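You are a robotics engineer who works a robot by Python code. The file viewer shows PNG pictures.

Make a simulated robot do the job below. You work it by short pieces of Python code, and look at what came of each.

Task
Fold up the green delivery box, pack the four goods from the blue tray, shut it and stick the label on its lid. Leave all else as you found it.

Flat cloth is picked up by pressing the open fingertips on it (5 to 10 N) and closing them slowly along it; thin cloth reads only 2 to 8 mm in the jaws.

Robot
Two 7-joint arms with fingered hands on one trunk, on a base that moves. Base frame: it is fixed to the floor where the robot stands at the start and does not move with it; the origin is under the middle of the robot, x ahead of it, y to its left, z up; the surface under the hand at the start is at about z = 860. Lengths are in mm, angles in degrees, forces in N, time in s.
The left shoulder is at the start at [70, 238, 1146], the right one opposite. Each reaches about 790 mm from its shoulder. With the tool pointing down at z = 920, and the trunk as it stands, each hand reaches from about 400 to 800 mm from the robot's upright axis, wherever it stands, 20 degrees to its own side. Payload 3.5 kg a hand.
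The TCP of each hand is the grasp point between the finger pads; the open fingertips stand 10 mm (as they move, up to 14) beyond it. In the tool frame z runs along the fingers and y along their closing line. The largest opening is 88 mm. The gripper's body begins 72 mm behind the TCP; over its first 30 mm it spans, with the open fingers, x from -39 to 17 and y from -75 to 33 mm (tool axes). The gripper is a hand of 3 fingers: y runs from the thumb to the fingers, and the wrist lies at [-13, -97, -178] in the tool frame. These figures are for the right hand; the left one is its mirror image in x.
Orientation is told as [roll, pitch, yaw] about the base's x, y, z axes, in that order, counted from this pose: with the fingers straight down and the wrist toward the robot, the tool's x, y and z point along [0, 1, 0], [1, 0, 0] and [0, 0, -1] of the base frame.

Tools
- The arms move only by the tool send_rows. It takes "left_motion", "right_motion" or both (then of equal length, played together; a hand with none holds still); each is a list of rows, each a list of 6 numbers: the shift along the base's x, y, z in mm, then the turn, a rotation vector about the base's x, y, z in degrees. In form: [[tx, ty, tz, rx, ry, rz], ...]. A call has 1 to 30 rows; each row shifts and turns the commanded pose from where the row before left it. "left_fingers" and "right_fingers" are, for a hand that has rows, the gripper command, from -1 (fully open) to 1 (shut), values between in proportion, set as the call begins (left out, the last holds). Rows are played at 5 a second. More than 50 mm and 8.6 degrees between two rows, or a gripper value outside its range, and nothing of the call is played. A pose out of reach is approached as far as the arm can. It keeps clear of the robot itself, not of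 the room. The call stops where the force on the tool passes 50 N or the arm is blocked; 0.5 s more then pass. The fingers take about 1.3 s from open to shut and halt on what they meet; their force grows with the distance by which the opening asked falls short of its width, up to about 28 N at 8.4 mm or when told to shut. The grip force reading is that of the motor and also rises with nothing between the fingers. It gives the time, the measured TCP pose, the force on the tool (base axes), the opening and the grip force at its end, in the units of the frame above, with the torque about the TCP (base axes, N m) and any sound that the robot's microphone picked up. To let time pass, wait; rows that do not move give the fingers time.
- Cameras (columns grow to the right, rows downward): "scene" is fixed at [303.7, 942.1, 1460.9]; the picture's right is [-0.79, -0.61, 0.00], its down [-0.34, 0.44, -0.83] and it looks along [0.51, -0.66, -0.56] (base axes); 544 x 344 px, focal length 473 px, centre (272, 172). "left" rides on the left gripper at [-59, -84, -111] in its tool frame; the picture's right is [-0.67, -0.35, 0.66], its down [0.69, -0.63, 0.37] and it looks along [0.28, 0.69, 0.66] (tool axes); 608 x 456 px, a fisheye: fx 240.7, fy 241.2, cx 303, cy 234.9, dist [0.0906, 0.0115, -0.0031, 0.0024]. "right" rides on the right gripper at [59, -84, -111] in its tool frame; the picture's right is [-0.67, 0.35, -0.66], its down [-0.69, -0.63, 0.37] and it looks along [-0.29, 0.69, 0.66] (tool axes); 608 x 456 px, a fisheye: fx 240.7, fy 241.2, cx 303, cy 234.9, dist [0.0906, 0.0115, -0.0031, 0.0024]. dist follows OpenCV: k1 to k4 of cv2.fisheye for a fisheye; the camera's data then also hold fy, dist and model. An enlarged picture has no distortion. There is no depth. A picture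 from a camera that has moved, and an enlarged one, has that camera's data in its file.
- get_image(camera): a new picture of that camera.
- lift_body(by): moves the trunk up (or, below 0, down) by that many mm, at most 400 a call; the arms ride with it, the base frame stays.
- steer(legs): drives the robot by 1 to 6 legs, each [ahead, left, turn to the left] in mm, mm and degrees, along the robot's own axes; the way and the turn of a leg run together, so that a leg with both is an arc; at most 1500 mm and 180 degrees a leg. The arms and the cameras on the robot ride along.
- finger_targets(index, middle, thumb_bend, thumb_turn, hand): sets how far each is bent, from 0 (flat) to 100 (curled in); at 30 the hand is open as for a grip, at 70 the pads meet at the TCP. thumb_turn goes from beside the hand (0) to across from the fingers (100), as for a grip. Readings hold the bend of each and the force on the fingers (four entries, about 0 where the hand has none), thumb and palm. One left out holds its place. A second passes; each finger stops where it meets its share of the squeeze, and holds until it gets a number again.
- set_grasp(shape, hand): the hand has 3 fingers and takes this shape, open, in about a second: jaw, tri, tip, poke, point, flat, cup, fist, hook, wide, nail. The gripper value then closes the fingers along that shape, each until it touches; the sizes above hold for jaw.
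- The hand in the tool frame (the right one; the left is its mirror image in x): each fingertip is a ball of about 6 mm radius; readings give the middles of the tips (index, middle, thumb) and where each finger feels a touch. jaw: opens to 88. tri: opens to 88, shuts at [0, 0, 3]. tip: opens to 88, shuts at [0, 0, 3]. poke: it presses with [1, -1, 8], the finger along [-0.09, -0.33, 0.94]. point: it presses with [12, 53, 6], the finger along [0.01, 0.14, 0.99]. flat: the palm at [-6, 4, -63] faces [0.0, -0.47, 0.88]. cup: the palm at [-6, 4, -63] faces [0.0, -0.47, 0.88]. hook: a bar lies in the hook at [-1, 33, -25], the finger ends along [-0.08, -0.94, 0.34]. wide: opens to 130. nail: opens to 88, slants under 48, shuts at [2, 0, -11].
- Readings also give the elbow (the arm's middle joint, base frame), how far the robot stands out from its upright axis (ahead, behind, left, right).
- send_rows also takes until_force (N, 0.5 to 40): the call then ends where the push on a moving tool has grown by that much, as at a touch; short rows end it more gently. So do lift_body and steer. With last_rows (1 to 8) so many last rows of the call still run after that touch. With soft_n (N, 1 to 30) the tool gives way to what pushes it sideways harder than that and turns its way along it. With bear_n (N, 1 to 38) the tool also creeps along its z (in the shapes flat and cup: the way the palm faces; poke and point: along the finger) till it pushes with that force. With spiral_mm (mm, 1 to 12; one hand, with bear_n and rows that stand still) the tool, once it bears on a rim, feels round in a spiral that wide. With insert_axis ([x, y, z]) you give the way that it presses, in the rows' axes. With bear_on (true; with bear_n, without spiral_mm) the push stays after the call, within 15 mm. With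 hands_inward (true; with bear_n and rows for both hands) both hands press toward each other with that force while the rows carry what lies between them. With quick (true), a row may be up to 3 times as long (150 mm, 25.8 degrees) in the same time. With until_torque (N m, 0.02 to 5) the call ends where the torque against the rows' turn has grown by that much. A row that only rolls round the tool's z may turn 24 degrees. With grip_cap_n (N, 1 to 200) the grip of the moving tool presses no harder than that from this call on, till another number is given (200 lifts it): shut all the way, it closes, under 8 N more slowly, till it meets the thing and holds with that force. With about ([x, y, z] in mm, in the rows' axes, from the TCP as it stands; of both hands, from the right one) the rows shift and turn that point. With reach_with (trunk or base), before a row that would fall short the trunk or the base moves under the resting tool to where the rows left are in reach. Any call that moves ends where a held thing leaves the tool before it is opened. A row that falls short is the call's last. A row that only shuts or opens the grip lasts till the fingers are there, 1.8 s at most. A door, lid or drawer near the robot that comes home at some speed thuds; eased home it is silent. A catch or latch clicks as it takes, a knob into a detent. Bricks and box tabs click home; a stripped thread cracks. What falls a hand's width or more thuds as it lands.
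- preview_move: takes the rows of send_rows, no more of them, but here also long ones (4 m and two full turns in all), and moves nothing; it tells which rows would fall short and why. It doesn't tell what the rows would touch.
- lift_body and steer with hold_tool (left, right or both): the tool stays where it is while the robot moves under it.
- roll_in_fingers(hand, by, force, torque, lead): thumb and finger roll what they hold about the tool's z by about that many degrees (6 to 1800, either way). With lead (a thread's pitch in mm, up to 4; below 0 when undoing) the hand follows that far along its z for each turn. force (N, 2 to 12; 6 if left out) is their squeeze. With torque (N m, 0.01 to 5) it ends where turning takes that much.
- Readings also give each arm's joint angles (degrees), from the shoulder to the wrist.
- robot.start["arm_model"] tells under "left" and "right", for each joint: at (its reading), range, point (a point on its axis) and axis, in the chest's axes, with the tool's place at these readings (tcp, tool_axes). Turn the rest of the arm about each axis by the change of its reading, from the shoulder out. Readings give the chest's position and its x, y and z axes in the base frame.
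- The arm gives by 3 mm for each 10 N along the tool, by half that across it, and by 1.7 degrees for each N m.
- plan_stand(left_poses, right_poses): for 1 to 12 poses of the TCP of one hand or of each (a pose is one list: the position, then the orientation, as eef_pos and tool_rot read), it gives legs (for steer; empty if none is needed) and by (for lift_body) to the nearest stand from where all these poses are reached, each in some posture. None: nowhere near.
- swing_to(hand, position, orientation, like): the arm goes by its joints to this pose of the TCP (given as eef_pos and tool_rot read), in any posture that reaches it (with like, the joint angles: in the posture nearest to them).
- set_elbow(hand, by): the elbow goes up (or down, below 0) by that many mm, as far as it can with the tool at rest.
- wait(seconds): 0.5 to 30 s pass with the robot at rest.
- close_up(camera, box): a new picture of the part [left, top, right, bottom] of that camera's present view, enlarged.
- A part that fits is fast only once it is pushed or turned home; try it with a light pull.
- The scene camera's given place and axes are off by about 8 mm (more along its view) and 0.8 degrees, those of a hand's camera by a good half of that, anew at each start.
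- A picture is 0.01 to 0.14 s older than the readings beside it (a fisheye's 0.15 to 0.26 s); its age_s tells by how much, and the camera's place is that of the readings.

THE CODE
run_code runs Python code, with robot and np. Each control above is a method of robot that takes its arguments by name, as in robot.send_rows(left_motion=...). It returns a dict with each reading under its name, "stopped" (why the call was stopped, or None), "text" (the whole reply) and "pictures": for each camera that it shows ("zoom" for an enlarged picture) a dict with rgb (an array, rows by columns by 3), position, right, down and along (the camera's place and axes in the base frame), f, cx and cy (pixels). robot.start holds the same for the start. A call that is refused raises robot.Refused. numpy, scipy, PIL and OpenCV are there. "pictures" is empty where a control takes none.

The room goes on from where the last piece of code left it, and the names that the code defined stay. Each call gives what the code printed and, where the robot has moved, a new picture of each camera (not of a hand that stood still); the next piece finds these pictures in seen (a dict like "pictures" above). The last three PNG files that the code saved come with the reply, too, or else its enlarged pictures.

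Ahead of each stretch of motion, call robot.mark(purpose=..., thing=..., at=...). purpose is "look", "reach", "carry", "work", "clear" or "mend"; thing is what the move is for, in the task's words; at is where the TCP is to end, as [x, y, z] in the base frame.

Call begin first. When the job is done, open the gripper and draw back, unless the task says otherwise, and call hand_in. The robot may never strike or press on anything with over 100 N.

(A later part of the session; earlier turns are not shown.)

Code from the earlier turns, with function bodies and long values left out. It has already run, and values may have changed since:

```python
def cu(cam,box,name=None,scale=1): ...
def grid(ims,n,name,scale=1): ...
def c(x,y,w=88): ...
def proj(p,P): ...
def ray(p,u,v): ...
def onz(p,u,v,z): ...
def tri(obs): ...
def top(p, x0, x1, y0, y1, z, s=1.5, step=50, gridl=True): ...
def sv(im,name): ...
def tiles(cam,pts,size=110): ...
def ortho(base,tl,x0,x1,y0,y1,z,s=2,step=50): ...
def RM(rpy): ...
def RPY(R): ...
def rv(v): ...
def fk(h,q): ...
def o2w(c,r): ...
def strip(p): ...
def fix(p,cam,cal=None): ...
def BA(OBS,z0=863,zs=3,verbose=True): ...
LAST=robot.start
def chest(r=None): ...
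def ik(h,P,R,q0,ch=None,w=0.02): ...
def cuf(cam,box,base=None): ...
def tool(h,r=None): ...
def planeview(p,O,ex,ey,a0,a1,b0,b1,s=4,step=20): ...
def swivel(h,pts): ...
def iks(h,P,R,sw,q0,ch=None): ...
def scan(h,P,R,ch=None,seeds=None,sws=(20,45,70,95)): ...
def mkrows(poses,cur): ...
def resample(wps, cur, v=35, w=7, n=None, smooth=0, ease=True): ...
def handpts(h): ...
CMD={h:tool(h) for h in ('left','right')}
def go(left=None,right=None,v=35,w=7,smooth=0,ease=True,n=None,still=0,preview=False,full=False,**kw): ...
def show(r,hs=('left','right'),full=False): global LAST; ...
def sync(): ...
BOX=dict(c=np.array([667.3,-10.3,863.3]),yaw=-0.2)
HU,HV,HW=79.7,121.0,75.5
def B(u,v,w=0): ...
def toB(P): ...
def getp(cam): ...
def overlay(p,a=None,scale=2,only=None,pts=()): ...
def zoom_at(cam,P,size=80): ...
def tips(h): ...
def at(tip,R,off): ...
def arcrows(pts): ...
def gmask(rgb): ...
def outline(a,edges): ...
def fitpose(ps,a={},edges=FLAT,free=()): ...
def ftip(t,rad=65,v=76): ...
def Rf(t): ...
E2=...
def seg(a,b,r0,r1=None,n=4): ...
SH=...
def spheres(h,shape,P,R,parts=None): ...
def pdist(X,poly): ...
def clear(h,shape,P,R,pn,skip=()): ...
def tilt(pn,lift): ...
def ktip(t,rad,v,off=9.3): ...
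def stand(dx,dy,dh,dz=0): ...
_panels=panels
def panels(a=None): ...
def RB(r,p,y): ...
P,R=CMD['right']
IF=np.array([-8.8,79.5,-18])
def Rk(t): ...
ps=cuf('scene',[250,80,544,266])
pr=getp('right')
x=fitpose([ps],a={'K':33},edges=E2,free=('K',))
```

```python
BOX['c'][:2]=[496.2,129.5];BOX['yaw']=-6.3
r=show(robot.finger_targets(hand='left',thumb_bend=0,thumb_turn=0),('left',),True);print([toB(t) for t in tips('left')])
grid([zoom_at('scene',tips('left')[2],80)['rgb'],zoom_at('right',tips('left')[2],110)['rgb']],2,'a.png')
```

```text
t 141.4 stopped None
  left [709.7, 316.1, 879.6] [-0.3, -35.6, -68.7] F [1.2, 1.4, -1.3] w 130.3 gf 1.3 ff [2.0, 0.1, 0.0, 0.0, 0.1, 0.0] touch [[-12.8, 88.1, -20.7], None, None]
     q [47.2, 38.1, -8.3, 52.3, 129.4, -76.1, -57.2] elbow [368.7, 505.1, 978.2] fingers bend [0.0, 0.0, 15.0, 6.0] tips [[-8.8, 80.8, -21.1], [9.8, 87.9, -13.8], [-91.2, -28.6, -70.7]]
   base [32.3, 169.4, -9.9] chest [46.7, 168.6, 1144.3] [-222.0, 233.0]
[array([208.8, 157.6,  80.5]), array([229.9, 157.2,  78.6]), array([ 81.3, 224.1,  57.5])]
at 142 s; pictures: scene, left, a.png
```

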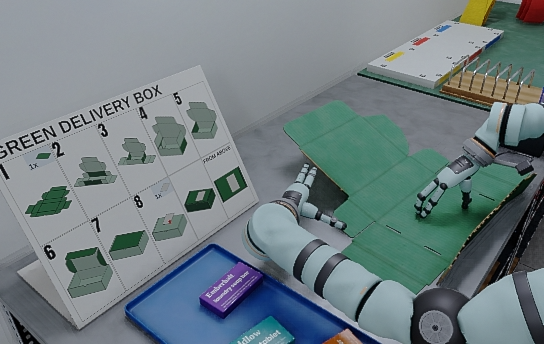

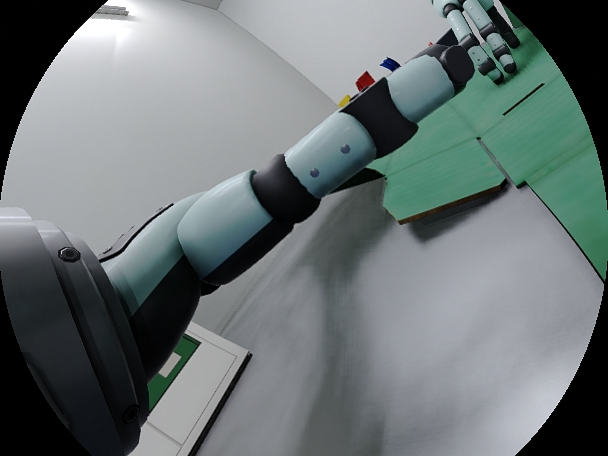

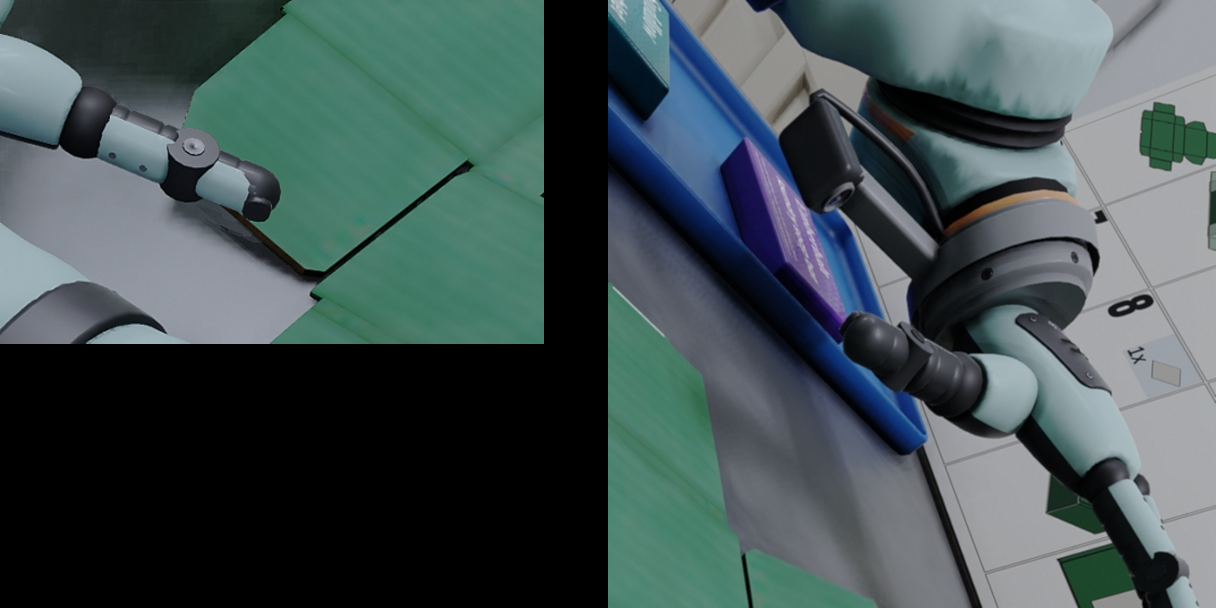

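```python
go(left=[at(ktip(t,150,v,11),Rk(36),IF) for t,v in ((32,143),(31,128),(34,124))],v=8,w=3,still=1);print([toB(t) for t in tips('left')])
go(left=[at(ktip(t,150,124,11),Rk(t),IF) for t in (40,46,52)],v=12,w=3,still=2)
ps=cuf('scene',[250,60,544,246])
E3=[('eKL',[1,2,3]),('eKR',[1,2,3]),('iR',[1,2,3]),('fR',[1,2,3,4,5]),('T',[1,2,3,4,5])]
x=fitpose([ps],a={'K':44,'L':3},edges=E3,free=('K','L'))
sv(overlay(ps,{'F':77,'K':x[3],'L':x[4],'fL':45},pts=tips('left')),'a.png');print([toB(t) for t in tips('left')])
```

```text
t 146.0 stopped None
  left [708.6, 283.3, 876.0] [-0.3, -35.8, -69.0] F [0.2, 1.9, -0.4] w 137.6 gf 0.8 ff [1.8, 0.1, 0.0, 0.0, 0.0, 0.0] touch [[-14.2, 87.7, -20.5], None, None]
[array([210.4, 123.9,  76.6]), array([231.6, 124.2,  76.7]), array([ 81.1, 200.2,  51.7])]
t 148.3 stopped None
  left [684.1, 289.2, 915.7] [0.0, -33.8, -74.1] F [0.6, 0.3, 0.2] w 137.0 gf 0.1 ff [0.1, 0.1, 0.1, 0.1, 0.0, 0.1] touch None
pose [496.99, 127.09, -6.55, -1.28, 97.31] inliers 33 of 131
[array([177.3, 126.3, 116.1]), array([201. , 125.4, 114.2]), array([ 56.5, 214.9,  93.8])]
at 149 s; pictures: scene, left, a.png
```

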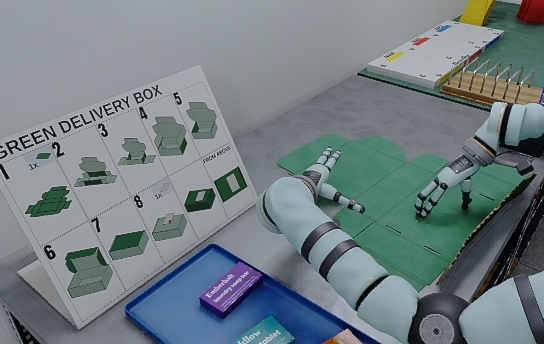

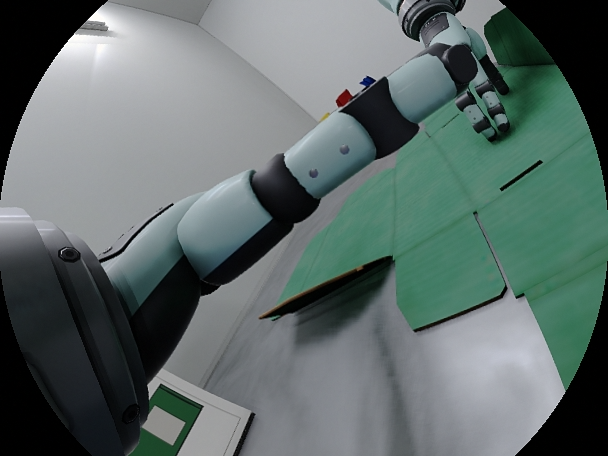

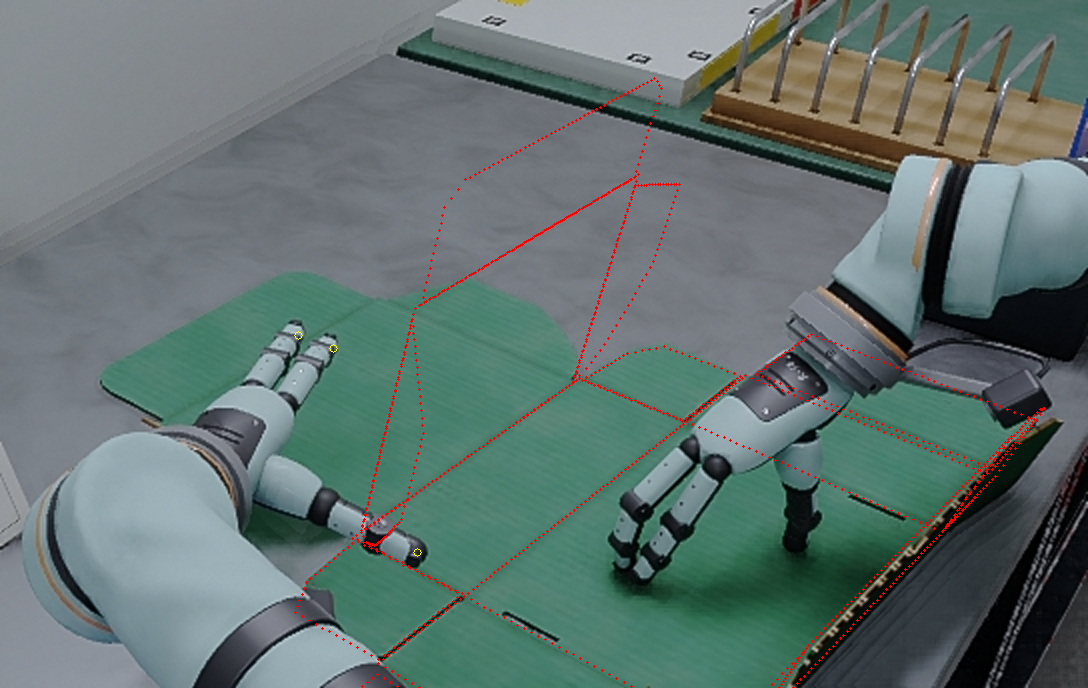

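```python
BOX['c'][:2]=[496.2,129.0];BOX['yaw']=-6.3
ps=cuf('scene',[250,100,544,286]);pl=getp('left');pr=getp('right')
x=fitpose([ps,pl],a={'K':0},edges=E3+[('iL',[1,2,3])],free=('K',))
sv(overlay(pl,{'F':77,'K':x[3],'fL':35}),'a.png');sv(overlay(ps,{'F':77,'K':x[3],'fL':35}),'b.png')
def Rbox(): return rv([0,0,BOX['yaw']])
def flap_pose(t,phi,sig,r=135,d=40):
    Rs_=Rbox()@rv([0,-t,0]);p=np.array([r,112.5+d*np.cos(np.radians(phi)),d*np.sin(np.radians(phi))])
    Rl=RM([0,-(90-phi),-90]);n=Rl[:,1];Rl=rv(n*sig)@Rl
    return B(HU,0,0)+Rs_@p,Rs_@Rl
q=np.array(LAST['left_joint angles'])
for t in (0,20,45,70,90,105):
    sig=np.interp(t,[0,105],[27,-25]);P,R=flap_pose(t,75,sig);q,e,pts=iks('left',P,R,60,q)
    print(t,toB(P),'wrist',toB(pts[5]),round(np.linalg.norm(pts[5]-pts[1])),round(e),np.round(q),clear('left','jaw',P,R,panels({'F':77,'K':t,'fL':75,'eFL':-12}))['body'],clear('right','jaw',*tool('right'),panels({'K':t}),skip=('base',)))
```

```text
pose [495.88, 125.8, -6.39, -0.18] inliers 179 of 288
0 [214.7 122.9  38.6] wrist [145.3 259.  172.2] 540 0 [ 61.  41. -36.  59. 120. -63. -71.] ('fL', 41) {'mid': ('table', 3), 'idx': ('table', 4), 'th': ('table', 1), 'body': ('table', 67)}
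20 [193.3 122.9  82.5] wrist [106.9 261.5 202.9] 498 0 [ 56.  46. -32.  76. 114. -58. -70.] ('fL', 38) {'mid': ('table', 3), 'idx': ('table', 4), 'th': ('table', 1), 'body': ('table', 67)}
45 [147.8 122.9 122.8] wrist [ 42.5 262.7 225.5] 433 0 [ 46.  52. -25.  97. 103. -51. -69.] ('fL', 36) {'mid': ('table', 3), 'idx': ('table', 4), 'th': ('table', 1), 'body': ('table', 67)}
70 [ 89.6 122.9 140.1] wrist [-32.8 261.7 223.3] 362 0 [ 35.  55. -19. 116.  90. -46. -69.] ('fL', 33) {'mid': ('table', 3), 'idx': ('table', 4), 'th': ('table', 1), 'body': ('table', 67)}
90 [ 41.1 122.9 135. ] wrist [-93.9 259.4 200.9] 310 0 [ 23.  56. -16. 128.  75. -40. -71.] ('fL', 27) {'mid': ('table', 3), 'idx': ('table', 4), 'th': ('table', 1), 'body': ('L', 46)}
105 [  7.4 122.9 120.4] wrist [-136.1  256.9  171.7] 282 0 [ 14.  55. -16. 134.  63. -33. -75.] ('fL', 22) {'mid': ('table', 3), 'idx': ('table', 4), 'th': ('table', 1), 'body': ('L', 24)}
at 151 s; pictures: a.png, b.png
```

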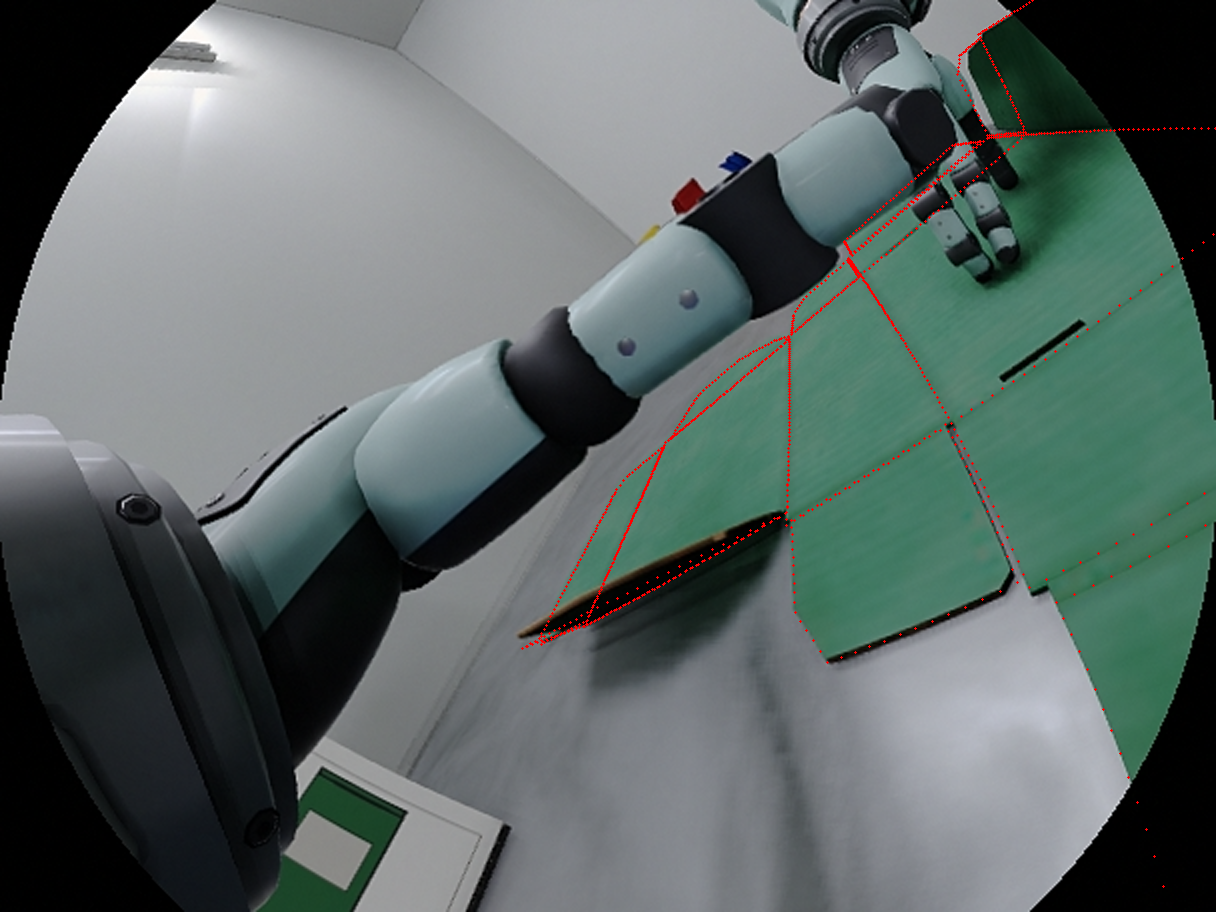

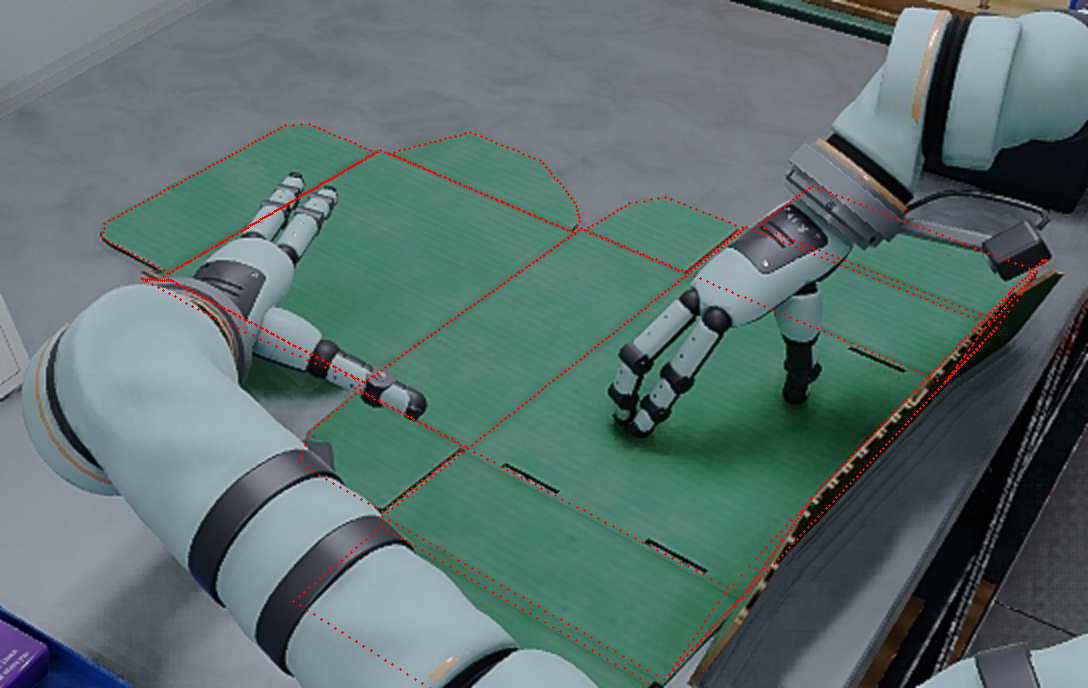

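```python
sync();P0,R0f=flap_pose(0,75,27,r=138)
robot.mark(purpose='mend',thing='lid flap of the green delivery box',at=P0.tolist())
out=Rbox()@[0,1,0]
go(left=[(P0+out*16+[0,0,42],R0f)],v=25,w=6)
show(robot.set_grasp(shape='jaw',hand='left'),('left',))
go(left=[(P0+out*12+[0,0,6],R0f),(P0,R0f)],v=15,smooth=1)
r=show(robot.send_rows(left_motion=[[0]*6],left_fingers=1,grip_cap_n=22),('left',),True);print([toB(t) for t in tips('left')])
sv(overlay(getp('left'),{'F':77,'fL':75}),'a.png')
```

```text
t 153.1 stopped None
  left [726.3, 237.7, 943.5] [27.0, -15.3, -96.4] F [0.5, 0.2, 0.2] w 137.3 gf 0.1 ff [0.0, 0.0, 0.1, 0.1, 0.0, 0.0] touch None
t 154.2 stopped None
  left [726.0, 237.4, 943.5] [27.0, -15.3, -96.2] F [-0.3, -0.5, 0.1] w 85.0 gf 0.0 ff [0.1, 0.1, 0.0, 0.1, 0.0, 0.1] touch None
t 155.8 stopped None
  left [723.5, 223.0, 900.8] [27.0, -15.3, -96.2] F [-0.8, -0.9, 0.1] w 79.0 gf 0.0 ff [0.1, 0.0, 0.1, 0.1, 0.0, 0.0] touch None
t 160.2 stopped None
  left [724.6, 222.6, 901.9] [27.0, -15.4, -96.2] F [1.6, 0.1, 1.5] w 0.4 gf 21.9 ff [16.2, 2.1, 0.0, 0.0, 17.3, 0.0] touch [[-4.5, -12.5, -0.8], [7.8, -14.3, -0.5], [-0.6, -15.9, 1.2]]
     q [57.1, 33.5, -18.5, 59.2, 108.4, -73.7, -65.7] elbow [400.2, 459.7, 1004.5] jaw bend [75.0, 75.0, 60.0, 100.0] tips [[-4.2, -9.5, -1.8], [8.4, -8.5, -1.3], [-1.0, -19.0, 2.0]]
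   base [32.4, 169.4, -9.9] chest [46.6, 168.3, 1145.7] [-222.0, 233.0]
[array([211.9, 130.7,  35.8]), array([223.4, 131.2,  41.1]), array([216.5, 139.4,  31.4])]
at 161 s; pictures: scene, left, a.png
```

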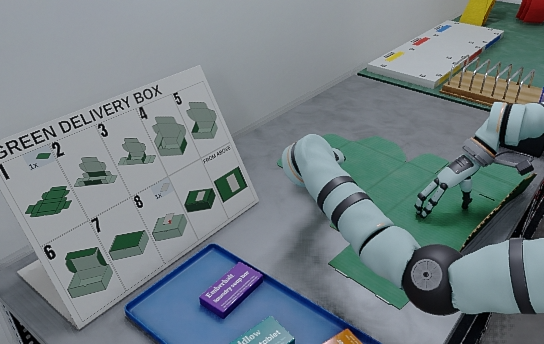

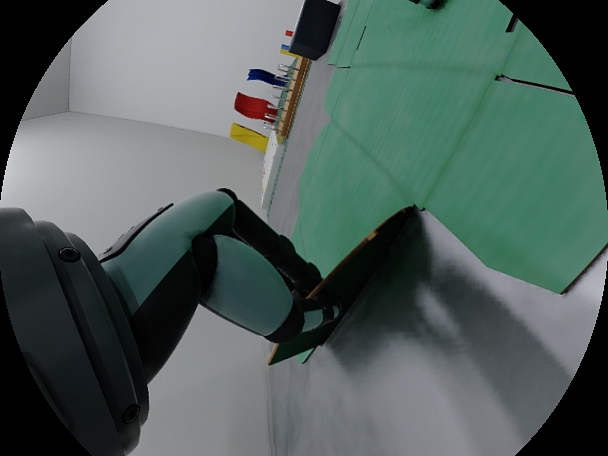

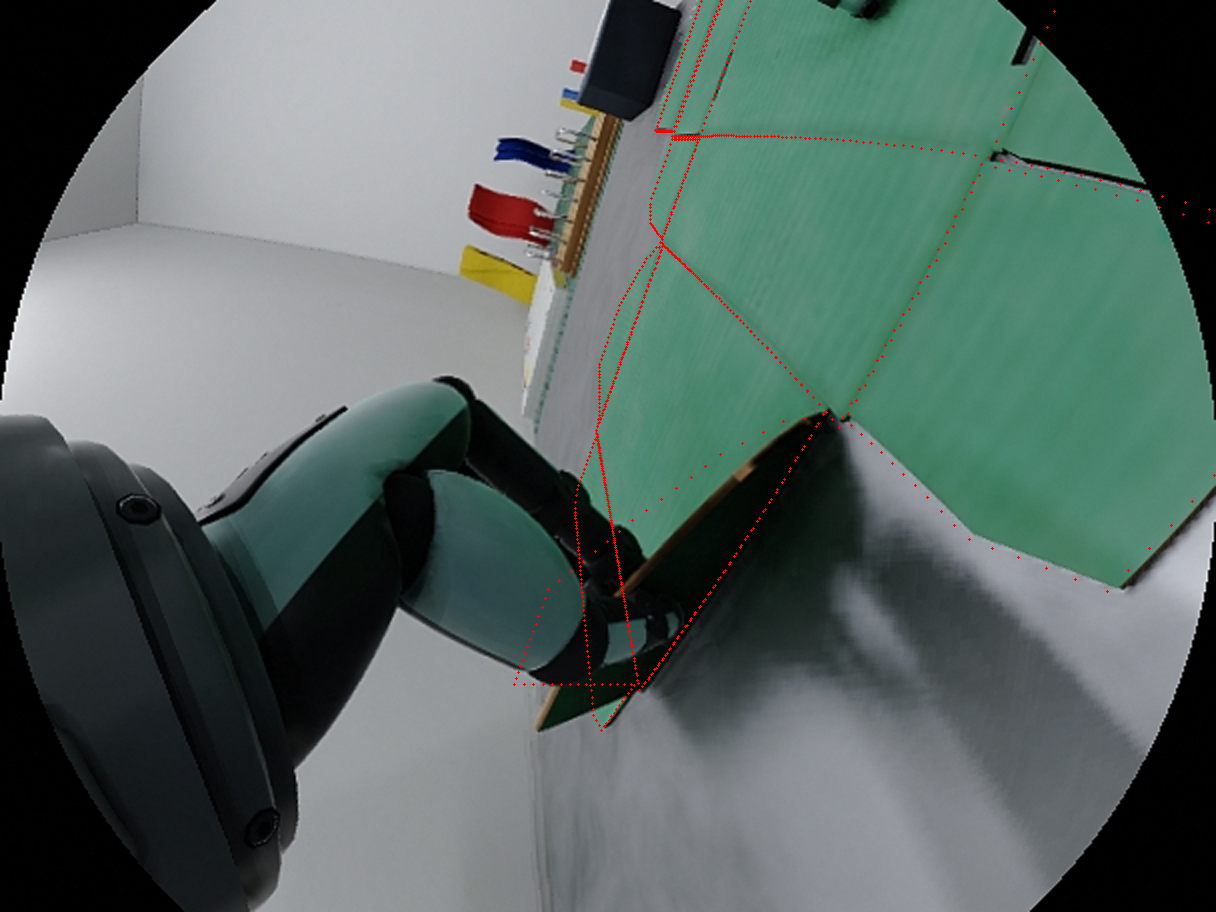

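```python
PP=np.array([0,-14,0.])
def fp(t):
    sig=np.interp(t,[0,105],[27,-22]);ph=np.interp(t,[0,18],[57,72])
    P,_=flap_pose(t,ph,sig,r=136.5,d=40.5);_,R=flap_pose(t,75,sig);return at(P,R,PP)
robot.mark(purpose='work',thing='back wall of the green delivery box',at=fp(105)[0].tolist())
go(left=[fp(t) for t in (6,12,18,24)],v=11,w=4,still=1)
go(left=[fp(t) for t in (31,38,45)],v=14,w=4,still=1);show(LAST,('right',))
ps=cuf('scene',[250,40,544,226]);pl=getp('left')
sv(overlay(ps,{'F':77,'K':45,'fL':72}),'a.png');sv(overlay(pl,{'F':77,'K':45,'fL':72}),'b.png')
```

```text
t 162.5 stopped None
  left [693.2, 214.1, 956.7] [40.4, -13.9, -102.7] F [0.9, 2.7, -3.0] w 1.7 gf 21.9 ff [8.2, 5.0, 0.0, 0.0, 16.6, 0.0] touch [[-4.3, -12.8, -2.6], [7.9, -13.5, -1.3], [-0.4, -16.7, 2.2]]
t 164.2 stopped None
  left [653.9, 218.9, 988.9] [52.1, -10.7, -107.0] F [2.8, 1.9, -2.2] w 0.1 gf 21.6 ff [8.5, 5.0, 0.0, 0.1, 16.8, 0.0] touch [[-3.9, -12.9, -1.8], [8.6, -13.2, -1.6], [-0.1, -15.5, 2.7]]
t 164.2 stopped None
  right [493.5, 126.7, 870.1] [-0.2, -2.2, 54.7] F [-0.7, -5.3, 22.6] w 79.8 gf 0.1 ff [0.0, 10.7, 0.0, 0.1, 12.2, 0.0] touch [None, [-8.0, 51.9, 9.1], [3.7, -56.1, 5.1]]
at 165 s; pictures: scene, left, a.png, b.png
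```

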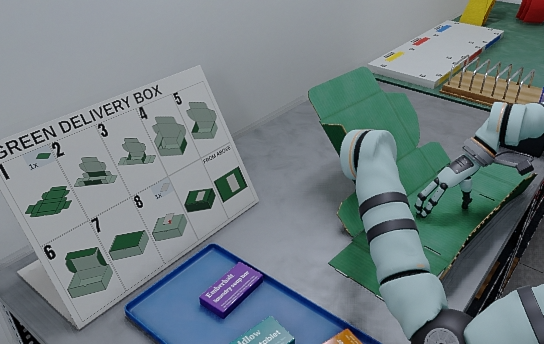

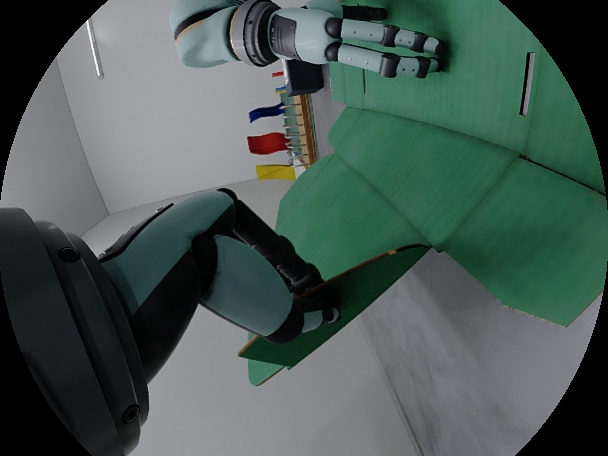

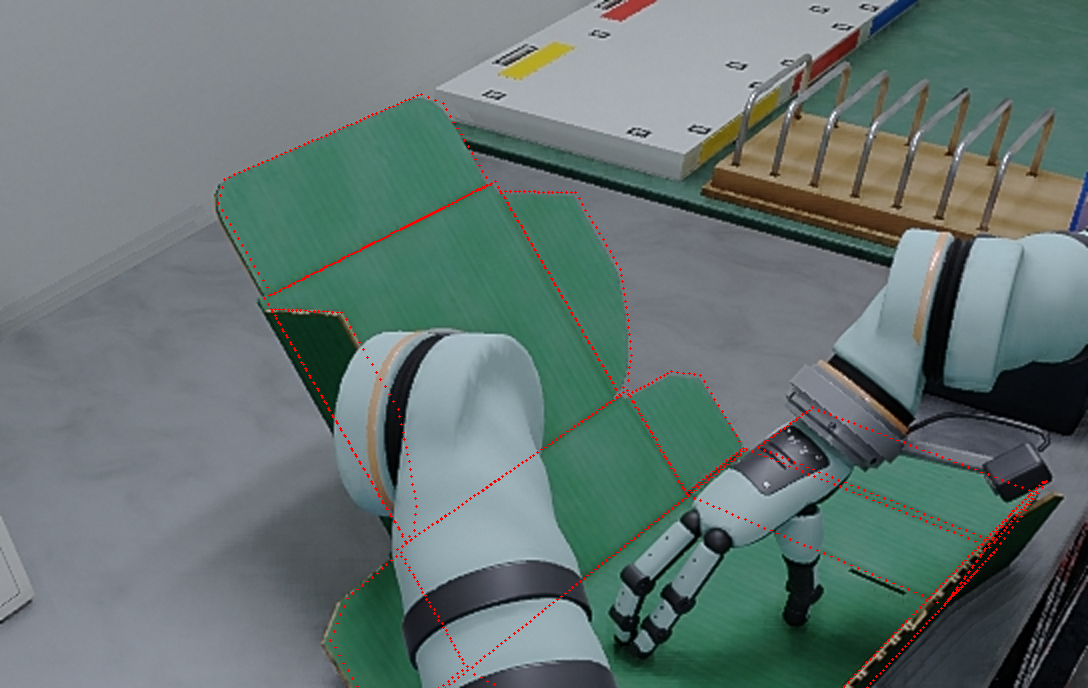

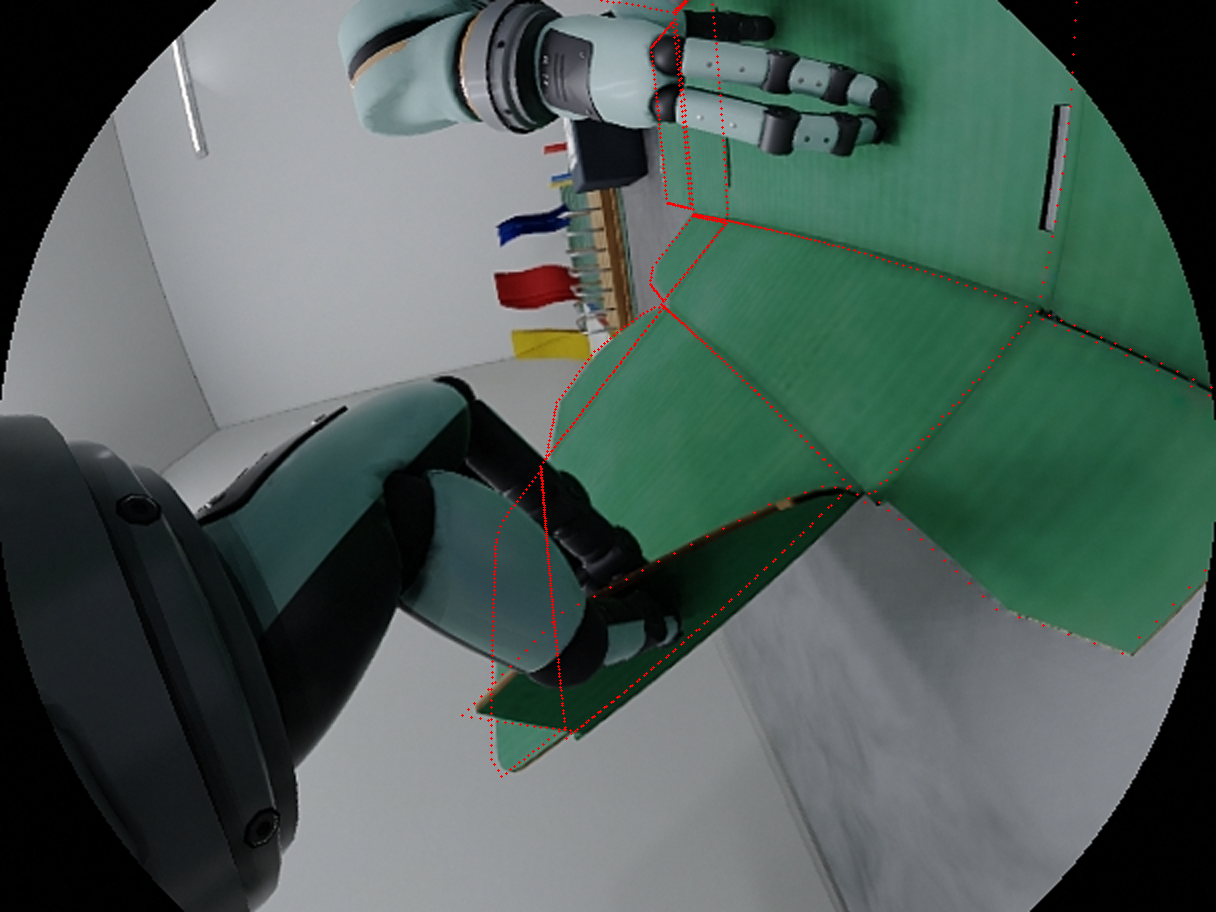

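```python
go(left=[fp(t) for t in (53,62,71,80,89,98,106)],v=20,w=6,still=1,full=True)
sv(overlay(getp('right'),{'F':77,'K':106,'fL':72}),'a.png')
go(left=[fp(t) for t in (97,86,75,64,54,46)],v=24,w=7,still=3)
ps=cuf('scene',[250,40,544,226]);pl=getp('left')
sv(overlay(ps,{'F':77,'K':46,'fL':72}),'b.png')
```

```text
t 169.4 stopped None
  left [509.0, 236.7, 983.9] [83.7, 4.1, -110.9] F [2.1, 1.8, 0.0] w 0.1 gf 21.8 ff [9.0, 5.3, 0.0, 0.0, 17.1, 0.1] touch [[-3.2, -14.6, -3.1], [9.0, -14.3, -1.6], [-0.2, -17.3, 1.8]]
     q [8.4, 38.2, -8.6, 135.6, 69.4, -44.3, -89.7] elbow [195.1, 567.4, 902.3] jaw bend [76.0, 76.0, 60.0, 100.0] tips [[-2.7, -10.9, -3.2], [8.4, -11.7, -3.4], [0.6, -21.6, 1.5]]
   base [32.4, 169.4, -9.9] chest [45.3, 168.5, 1145.6] [-222.0, 233.0]
t 172.7 stopped None
  left [651.9, 221.1, 991.8] [52.8, -10.4, -107.5] F [0.2, 3.2, 0.9] w 0.1 gf 22.1 ff [12.2, 2.9, 0.1, 0.1, 17.5, 0.1] touch [[-3.2, -14.2, -3.0], [8.0, -15.4, -2.1], [-1.9, -17.9, 2.4]]
at 173 s; pictures: scene, left, a.png, b.png
```

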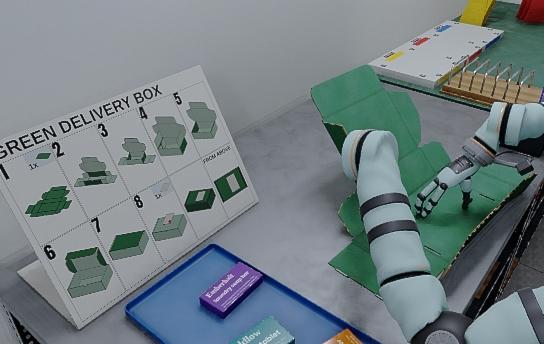

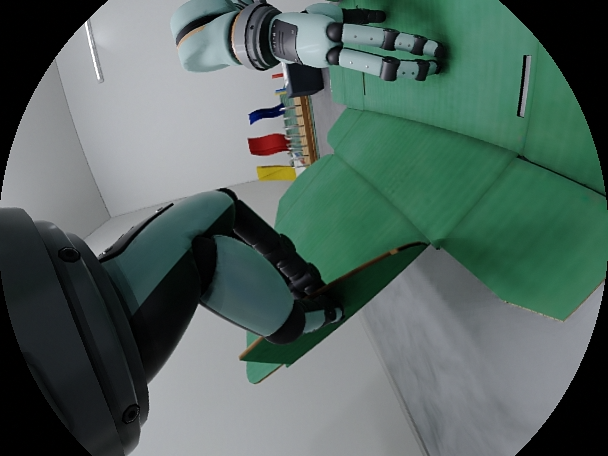

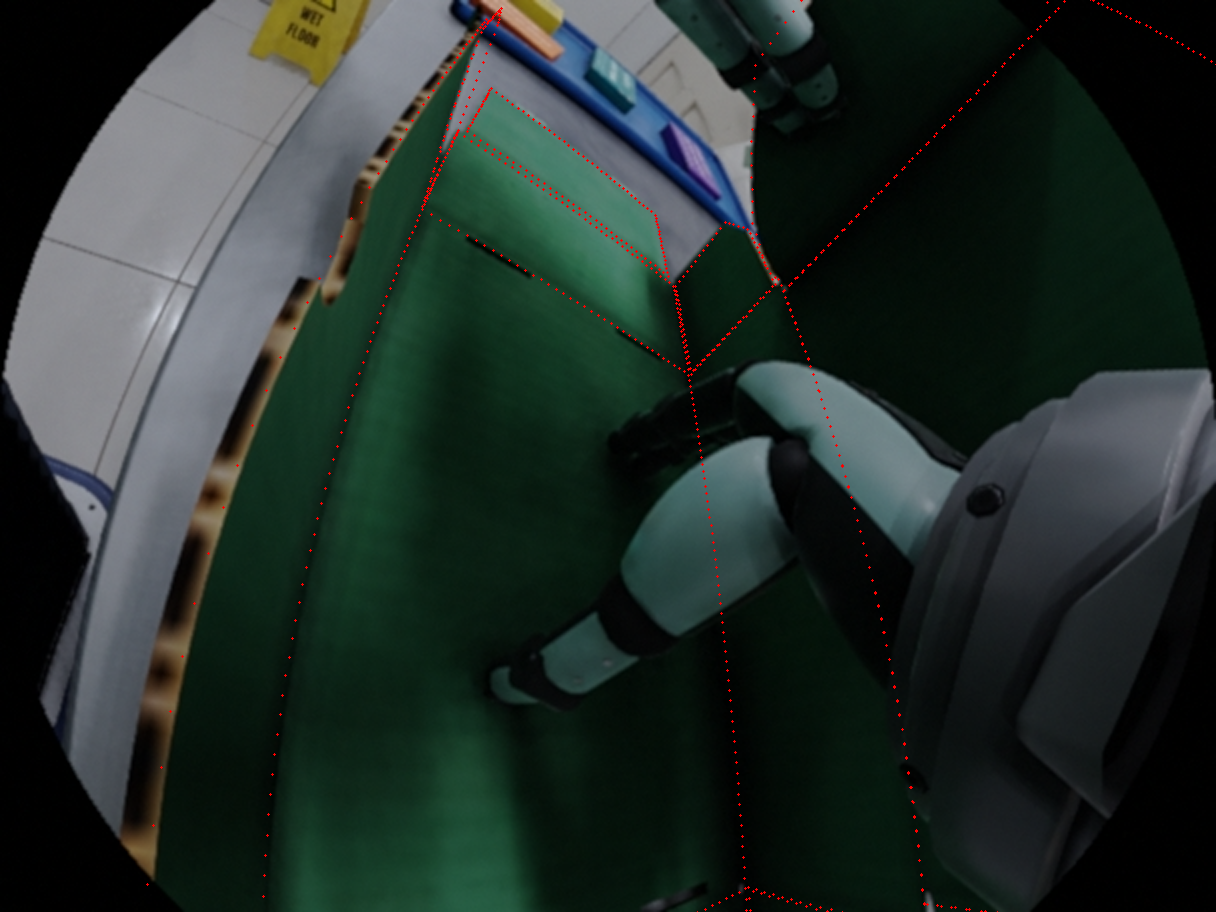

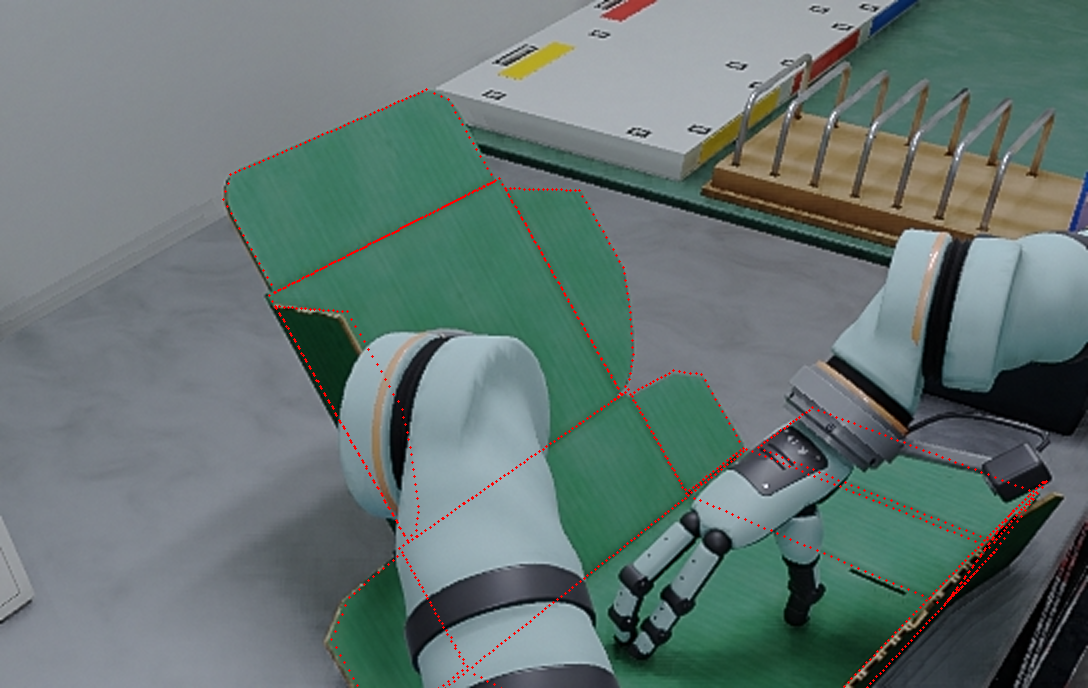

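```python
SH['spread']=dict(SH['flat'],th=seg((10,-27,-78),(45,-22,-72),11)+seg((45,-22,-72),(91,-29,-71),8,6.3))
def Rk(t): return RB(0,np.interp(t,[40,90,140],[-38,-30,-20]),np.interp(t,[40,60,90,140],[-62,-70,-80,-86]))
def kp(t,v=94,r=178): return at(ktip(t,r,v,10),Rk(t),IF)
q=np.array(LAST['left_joint angles'])
for t,v in ((33,190),(33,140),(36,94),(45,94),(60,94),(90,94),(120,94),(142,94)):
    P,R=kp(t,v);q,e,pts=iks('left',P,R,60,q);K=max(t,45)
    print(t,round(np.linalg.norm(pts[5]-pts[1])),round(e),np.round(q),clear('left','spread',P,R,panels({'F':77,'K':K,'fL':41,'eFL':-12})))
Ph,Rh=B(10,-247,9),RB(0,-2,45)
for t in (90,120,142): print(clear('right','jaw',Ph,Rh,panels({'F':77,'K':t,'eFR':-12}),skip=('iR','sR')))
sync();P,R=CMD['left']
robot.mark(purpose='clear',thing='lid flap of the green delivery box',at=kp(36,200)[0].tolist())
show(robot.send_rows(left_motion=[[0]*6],left_fingers=-0.2,grip_cap_n=200),('left',))
P2,R2=CMD['right'];out=Rbox()@[0,1,0]
robot.mark(purpose='reach',thing='right side panel of the green delivery box',at=Ph.tolist())
Lw=[(P-R[:,2]*45+out*12,R),(P-R[:,2]*50+out*75,RB(30,-25,-85)),(kp(42,215)[0]+[0,0,15],Rk(42))]
Rw=[(P2+[0,0,22],R2),(B(5,-120,38),RB(0,-2,55)),(B(10,-247,32),Rh),(B(10,-247,15),Rh)]
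go(left=Lw,right=Rw,v=30,smooth=1,right_fingers=-0.15,still=1,full=True)
show(robot.send_rows(right_motion=[[0,0,-3,0,0,0],[0,0,-3,0,0,0],[0,0,-2,0,0,0]]+[[0]*6]*4,bear_n=27,bear_on=True),('right',))
show(robot.finger_targets(hand='left',index=0,middle=0,thumb_bend=14,thumb_turn=4),('left',),True)
ps=cuf('scene',[250,40,544,226]);x=fitpose([ps,getp('right')],a={'K':45},edges=[('eKL',[1,2,3]),('eKR',[1,2,3]),('iR',[1,2,3]),('iL',[1,2,3]),('fR',[1,2,3,4,5]),('T',[1,2,3,4,5])],free=('K',))
sv(overlay(ps,{'F':77,'K':x[3],'fL':41},pts=tips('left')),'a.png')
```

```text
33 584 0 [ 61.  42. -31.  27. 158. -79. -73.] {'mid': ('fL', 87), 'idx': ('fL', 77), 'th': ('eKL', 58), 'body': ('table', 51)}
33 571 0 [ 58.  41. -32.  41. 151. -67. -70.] {'mid': ('L', 56), 'idx': ('L', 45), 'th': ('eKL', 21), 'body': ('table', 51)}
36 555 0 [ 56.  41. -33.  51. 145. -58. -67.] {'mid': ('L', 26), 'idx': ('L', 14), 'th': ('eKL', 17), 'body': ('fL', 29)}
45 540 0 [ 54.  44. -31.  59. 141. -59. -60.] {'mid': ('L', 3), 'idx': ('fL', -8), 'th': ('fL', 19), 'body': ('fL', 9)}
60 521 0 [ 53.  48. -29.  67. 140. -66. -51.] {'mid': ('fL', 7), 'idx': ('fL', -8), 'th': ('fL', 17), 'body': ('fL', 12)}
90 470 0 [ 47.  55. -22.  85. 140. -77. -37.] {'mid': ('L', 16), 'idx': ('L', -2), 'th': ('fL', 26), 'body': ('fL', 24)}
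120 399 0 [ 34.  58. -13. 106. 134. -80. -27.] {'mid': ('L', 20), 'idx': ('L', 3), 'th': ('fL', 33), 'body': ('fL', 35)}
142 362 0 [ 24.  58.  -9. 115. 129. -82. -25.] {'mid': ('L', 15), 'idx': ('L', 3), 'th': ('fL', 50), 'body': ('fL', 44)}
{'mid': ('table', 5), 'idx': ('table', 6), 'th': ('table', 3), 'body': ('eKR', 53)}
{'mid': ('table', 5), 'idx': ('table', 6), 'th': ('table', 3), 'body': ('eKR', 41)}
{'mid': ('table', 5), 'idx': ('eKR', 4), 'th': ('table', 3), 'body': ('eKR', 43)}
t 179.0 stopped None
  left [651.9, 221.0, 990.2] [52.9, -10.6, -107.5] F [0.2, 1.4, 0.0] w 61.7 gf 0.0 ff [0.0, 0.0, 0.0, 0.0, 0.8, 0.0] touch [None, None, [0.7, -36.4, -10.7]]
t 182.6 stopped None
  left [728.3, 366.3, 927.3] [-0.4, -37.7, -69.0] F [0.4, -0.6, -0.1] w 53.6 gf 0.0 ff [0.0, 0.0, 0.0, 0.0, 0.0, 0.0] touch None
     q [53.3, 44.0, -8.7, 43.0, 139.3, -85.4, -57.0] elbow [384.4, 517.2, 1019.0] jaw bend [46.0, 46.0, 45.0, 99.0] tips [[-5.1, 32.0, 2.7], [9.2, 31.9, 2.9], [0.4, -33.3, 2.6]]
  right [478.0, -120.7, 873.9] [0.4, -2.4, 38.2] F [0.6, 2.2, 7.4] w 50.5 gf 0.0 ff [0.1, 0.1, 0.0, 0.0, 8.4, 0.0] touch [None, None, [4.2, -33.7, 9.9]]
     q [46.2, 69.6, -45.3, 111.8, 89.8, -55.8, 14.6] elbow [160.8, -350.3, 1073.6] jaw bend [46.0, 47.0, 48.0, 99.0] tips [[5.0, 32.1, 4.0], [-9.4, 30.3, 3.3], [1.6, -31.4, 3.1]]
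   base [32.3, 169.4, -9.9] chest [48.0, 168.1, 1145.1] [-222.0, 233.0]
t 184.2 stopped None
  right [478.7, -118.8, 873.0] [0.1, -1.6, 38.2] F [1.8, 3.6, 27.2] w 51.7 gf 0.0 ff [0.0, 0.0, 0.0, 0.0, 27.5, 0.0] touch [None, None, [2.6, -35.0, 9.6]]
t 186.2 stopped None
  left [726.2, 366.9, 927.0] [-0.3, -37.8, -69.0] F [0.7, -0.2, 1.1] w 130.5 gf 0.0 ff [0.0, 0.1, 0.0, 0.0, 0.1, 0.1] touch None
     q [53.5, 43.9, -8.8, 42.8, 139.2, -85.3, -57.0] elbow [390.3, 518.0, 1019.5] fingers bend [0.0, 0.0, 22.0, 40.0] tips [[-9.3, 78.8, -17.9], [9.7, 89.0, -16.2], [-68.1, -52.8, -29.4]]
   base [32.4, 169.4, -9.9] chest [46.6, 170.1, 1144.0] [-222.0, 233.0]
pose [495.09, 128.18, -6.52, 40.14] inliers 199 of 268
at 186 s; pictures: scene, right, left, a.png
```

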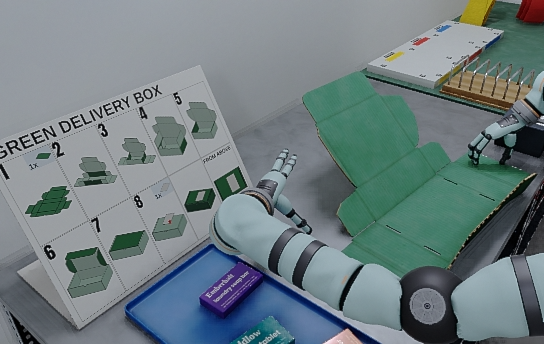

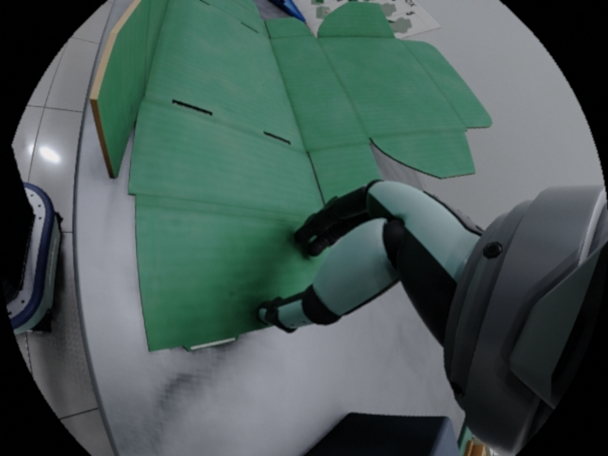

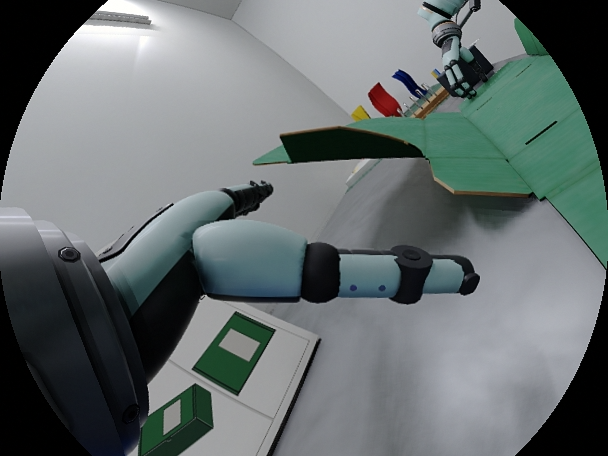

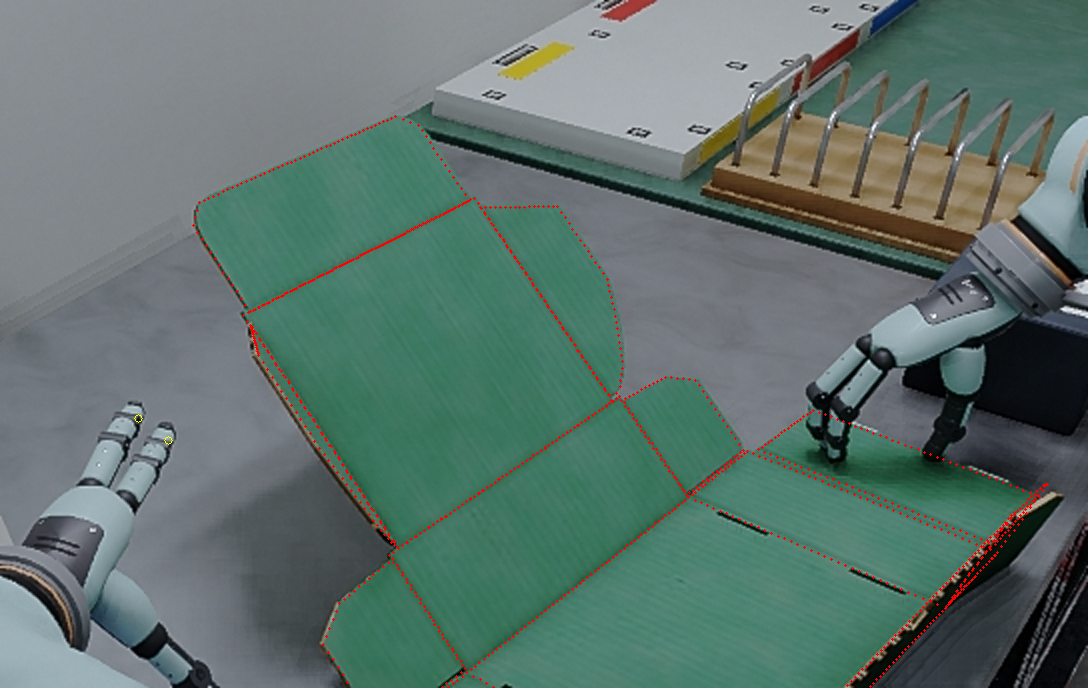

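```python
show(robot.send_rows(right_motion=[[0,0,0]+list(Rbox()@rv([0,0,45])@[0,2.2,0])]+[[0]*6]*3,bear_n=27,bear_on=True),full=True)
sync()
robot.mark(purpose='work',thing='back wall of the green delivery box',at=kp(138)[0].tolist())
go(left=[kp(33,160,172),kp(31,120,172),kp(32,94,174),kp(40,94,176)]+[kp(t) for t in (50,60,70,80,90,100)],v=26,w=6,smooth=1,still=1)
go(left=[kp(t) for t in (108,116,124,130)],v=20,w=6,still=1,full=True)
pr=getp('right');ps=cuf('scene',[280,40,544,260])
sv(overlay(pr,{'F':77,'K':126,'L':6,'fL':35}),'a.png');sv(overlay(ps,{'F':77,'K':126,'L':6,'fL':35},pts=tips('left')),'b.png')
```

```text
t 187.3 stopped None
  left [725.9, 366.9, 927.2] [-0.3, -37.8, -69.0] F [0.3, -0.2, -0.1] w 134.6 gf 0.0 ff [0.0, 0.0, 0.0, 0.1, 0.0, 0.0] touch None
     q [53.6, 43.8, -8.8, 42.7, 139.2, -85.4, -57.0] elbow [387.2, 517.2, 1020.3] fingers bend [0.0, 0.0, 11.0, 10.0] tips [[-9.6, 80.2, -19.3], [9.7, 89.0, -16.2], [-88.9, -38.4, -65.6]]
  right [479.6, -117.4, 872.0] [-0.1, -0.5, 38.2] F [1.6, 3.1, 27.0] w 50.8 gf 0.0 ff [5.0, 4.4, 0.1, 0.0, 18.5, 0.0] touch [[7.9, 33.9, 10.1], [-7.8, 30.1, 10.7], [2.8, -36.4, 8.9]]
     q [47.8, 68.7, -46.5, 111.0, 89.7, -58.1, 16.3] elbow [165.8, -350.2, 1070.1] jaw bend [47.0, 48.0, 47.0, 100.0] tips [[4.7, 30.6, 3.9], [-9.4, 30.3, 3.3], [-0.4, -32.8, 1.8]]
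   base [32.3, 169.4, -9.9] chest [46.1, 169.9, 1144.0] [-222.0, 233.0]
t 190.8 stopped None
  left [569.4, 279.5, 985.8] [-0.1, -28.0, -87.6] F [1.0, 0.2, -0.4] w 136.7 gf 0.4 ff [0.7, 0.1, 0.1, 0.2, 0.0, 0.1] touch [[-16.0, 71.4, -38.7], None, None]
t 193.4 stopped None
  left [490.3, 289.9, 958.9] [0.2, -22.2, -91.5] F [0.8, -0.2, 0.6] w 140.7 gf 0.0 ff [0.8, 0.1, 0.0, 0.0, 0.1, 0.0] touch [[-10.4, 69.2, -36.0], None, None]
     q [29.9, 62.6, -13.8, 111.5, 133.8, -76.2, -28.7] elbow [290.2, 622.3, 1015.9] fingers bend [0.0, 0.0, 11.0, 7.0] tips [[-3.9, 86.6, -29.9], [9.7, 89.0, -16.2], [-89.4, -36.9, -68.1]]
   base [32.3, 169.4, -9.9] chest [43.8, 170.8, 1144.8] [-222.0, 233.0]
at 194 s; pictures: scene, left, a.png, b.png
```

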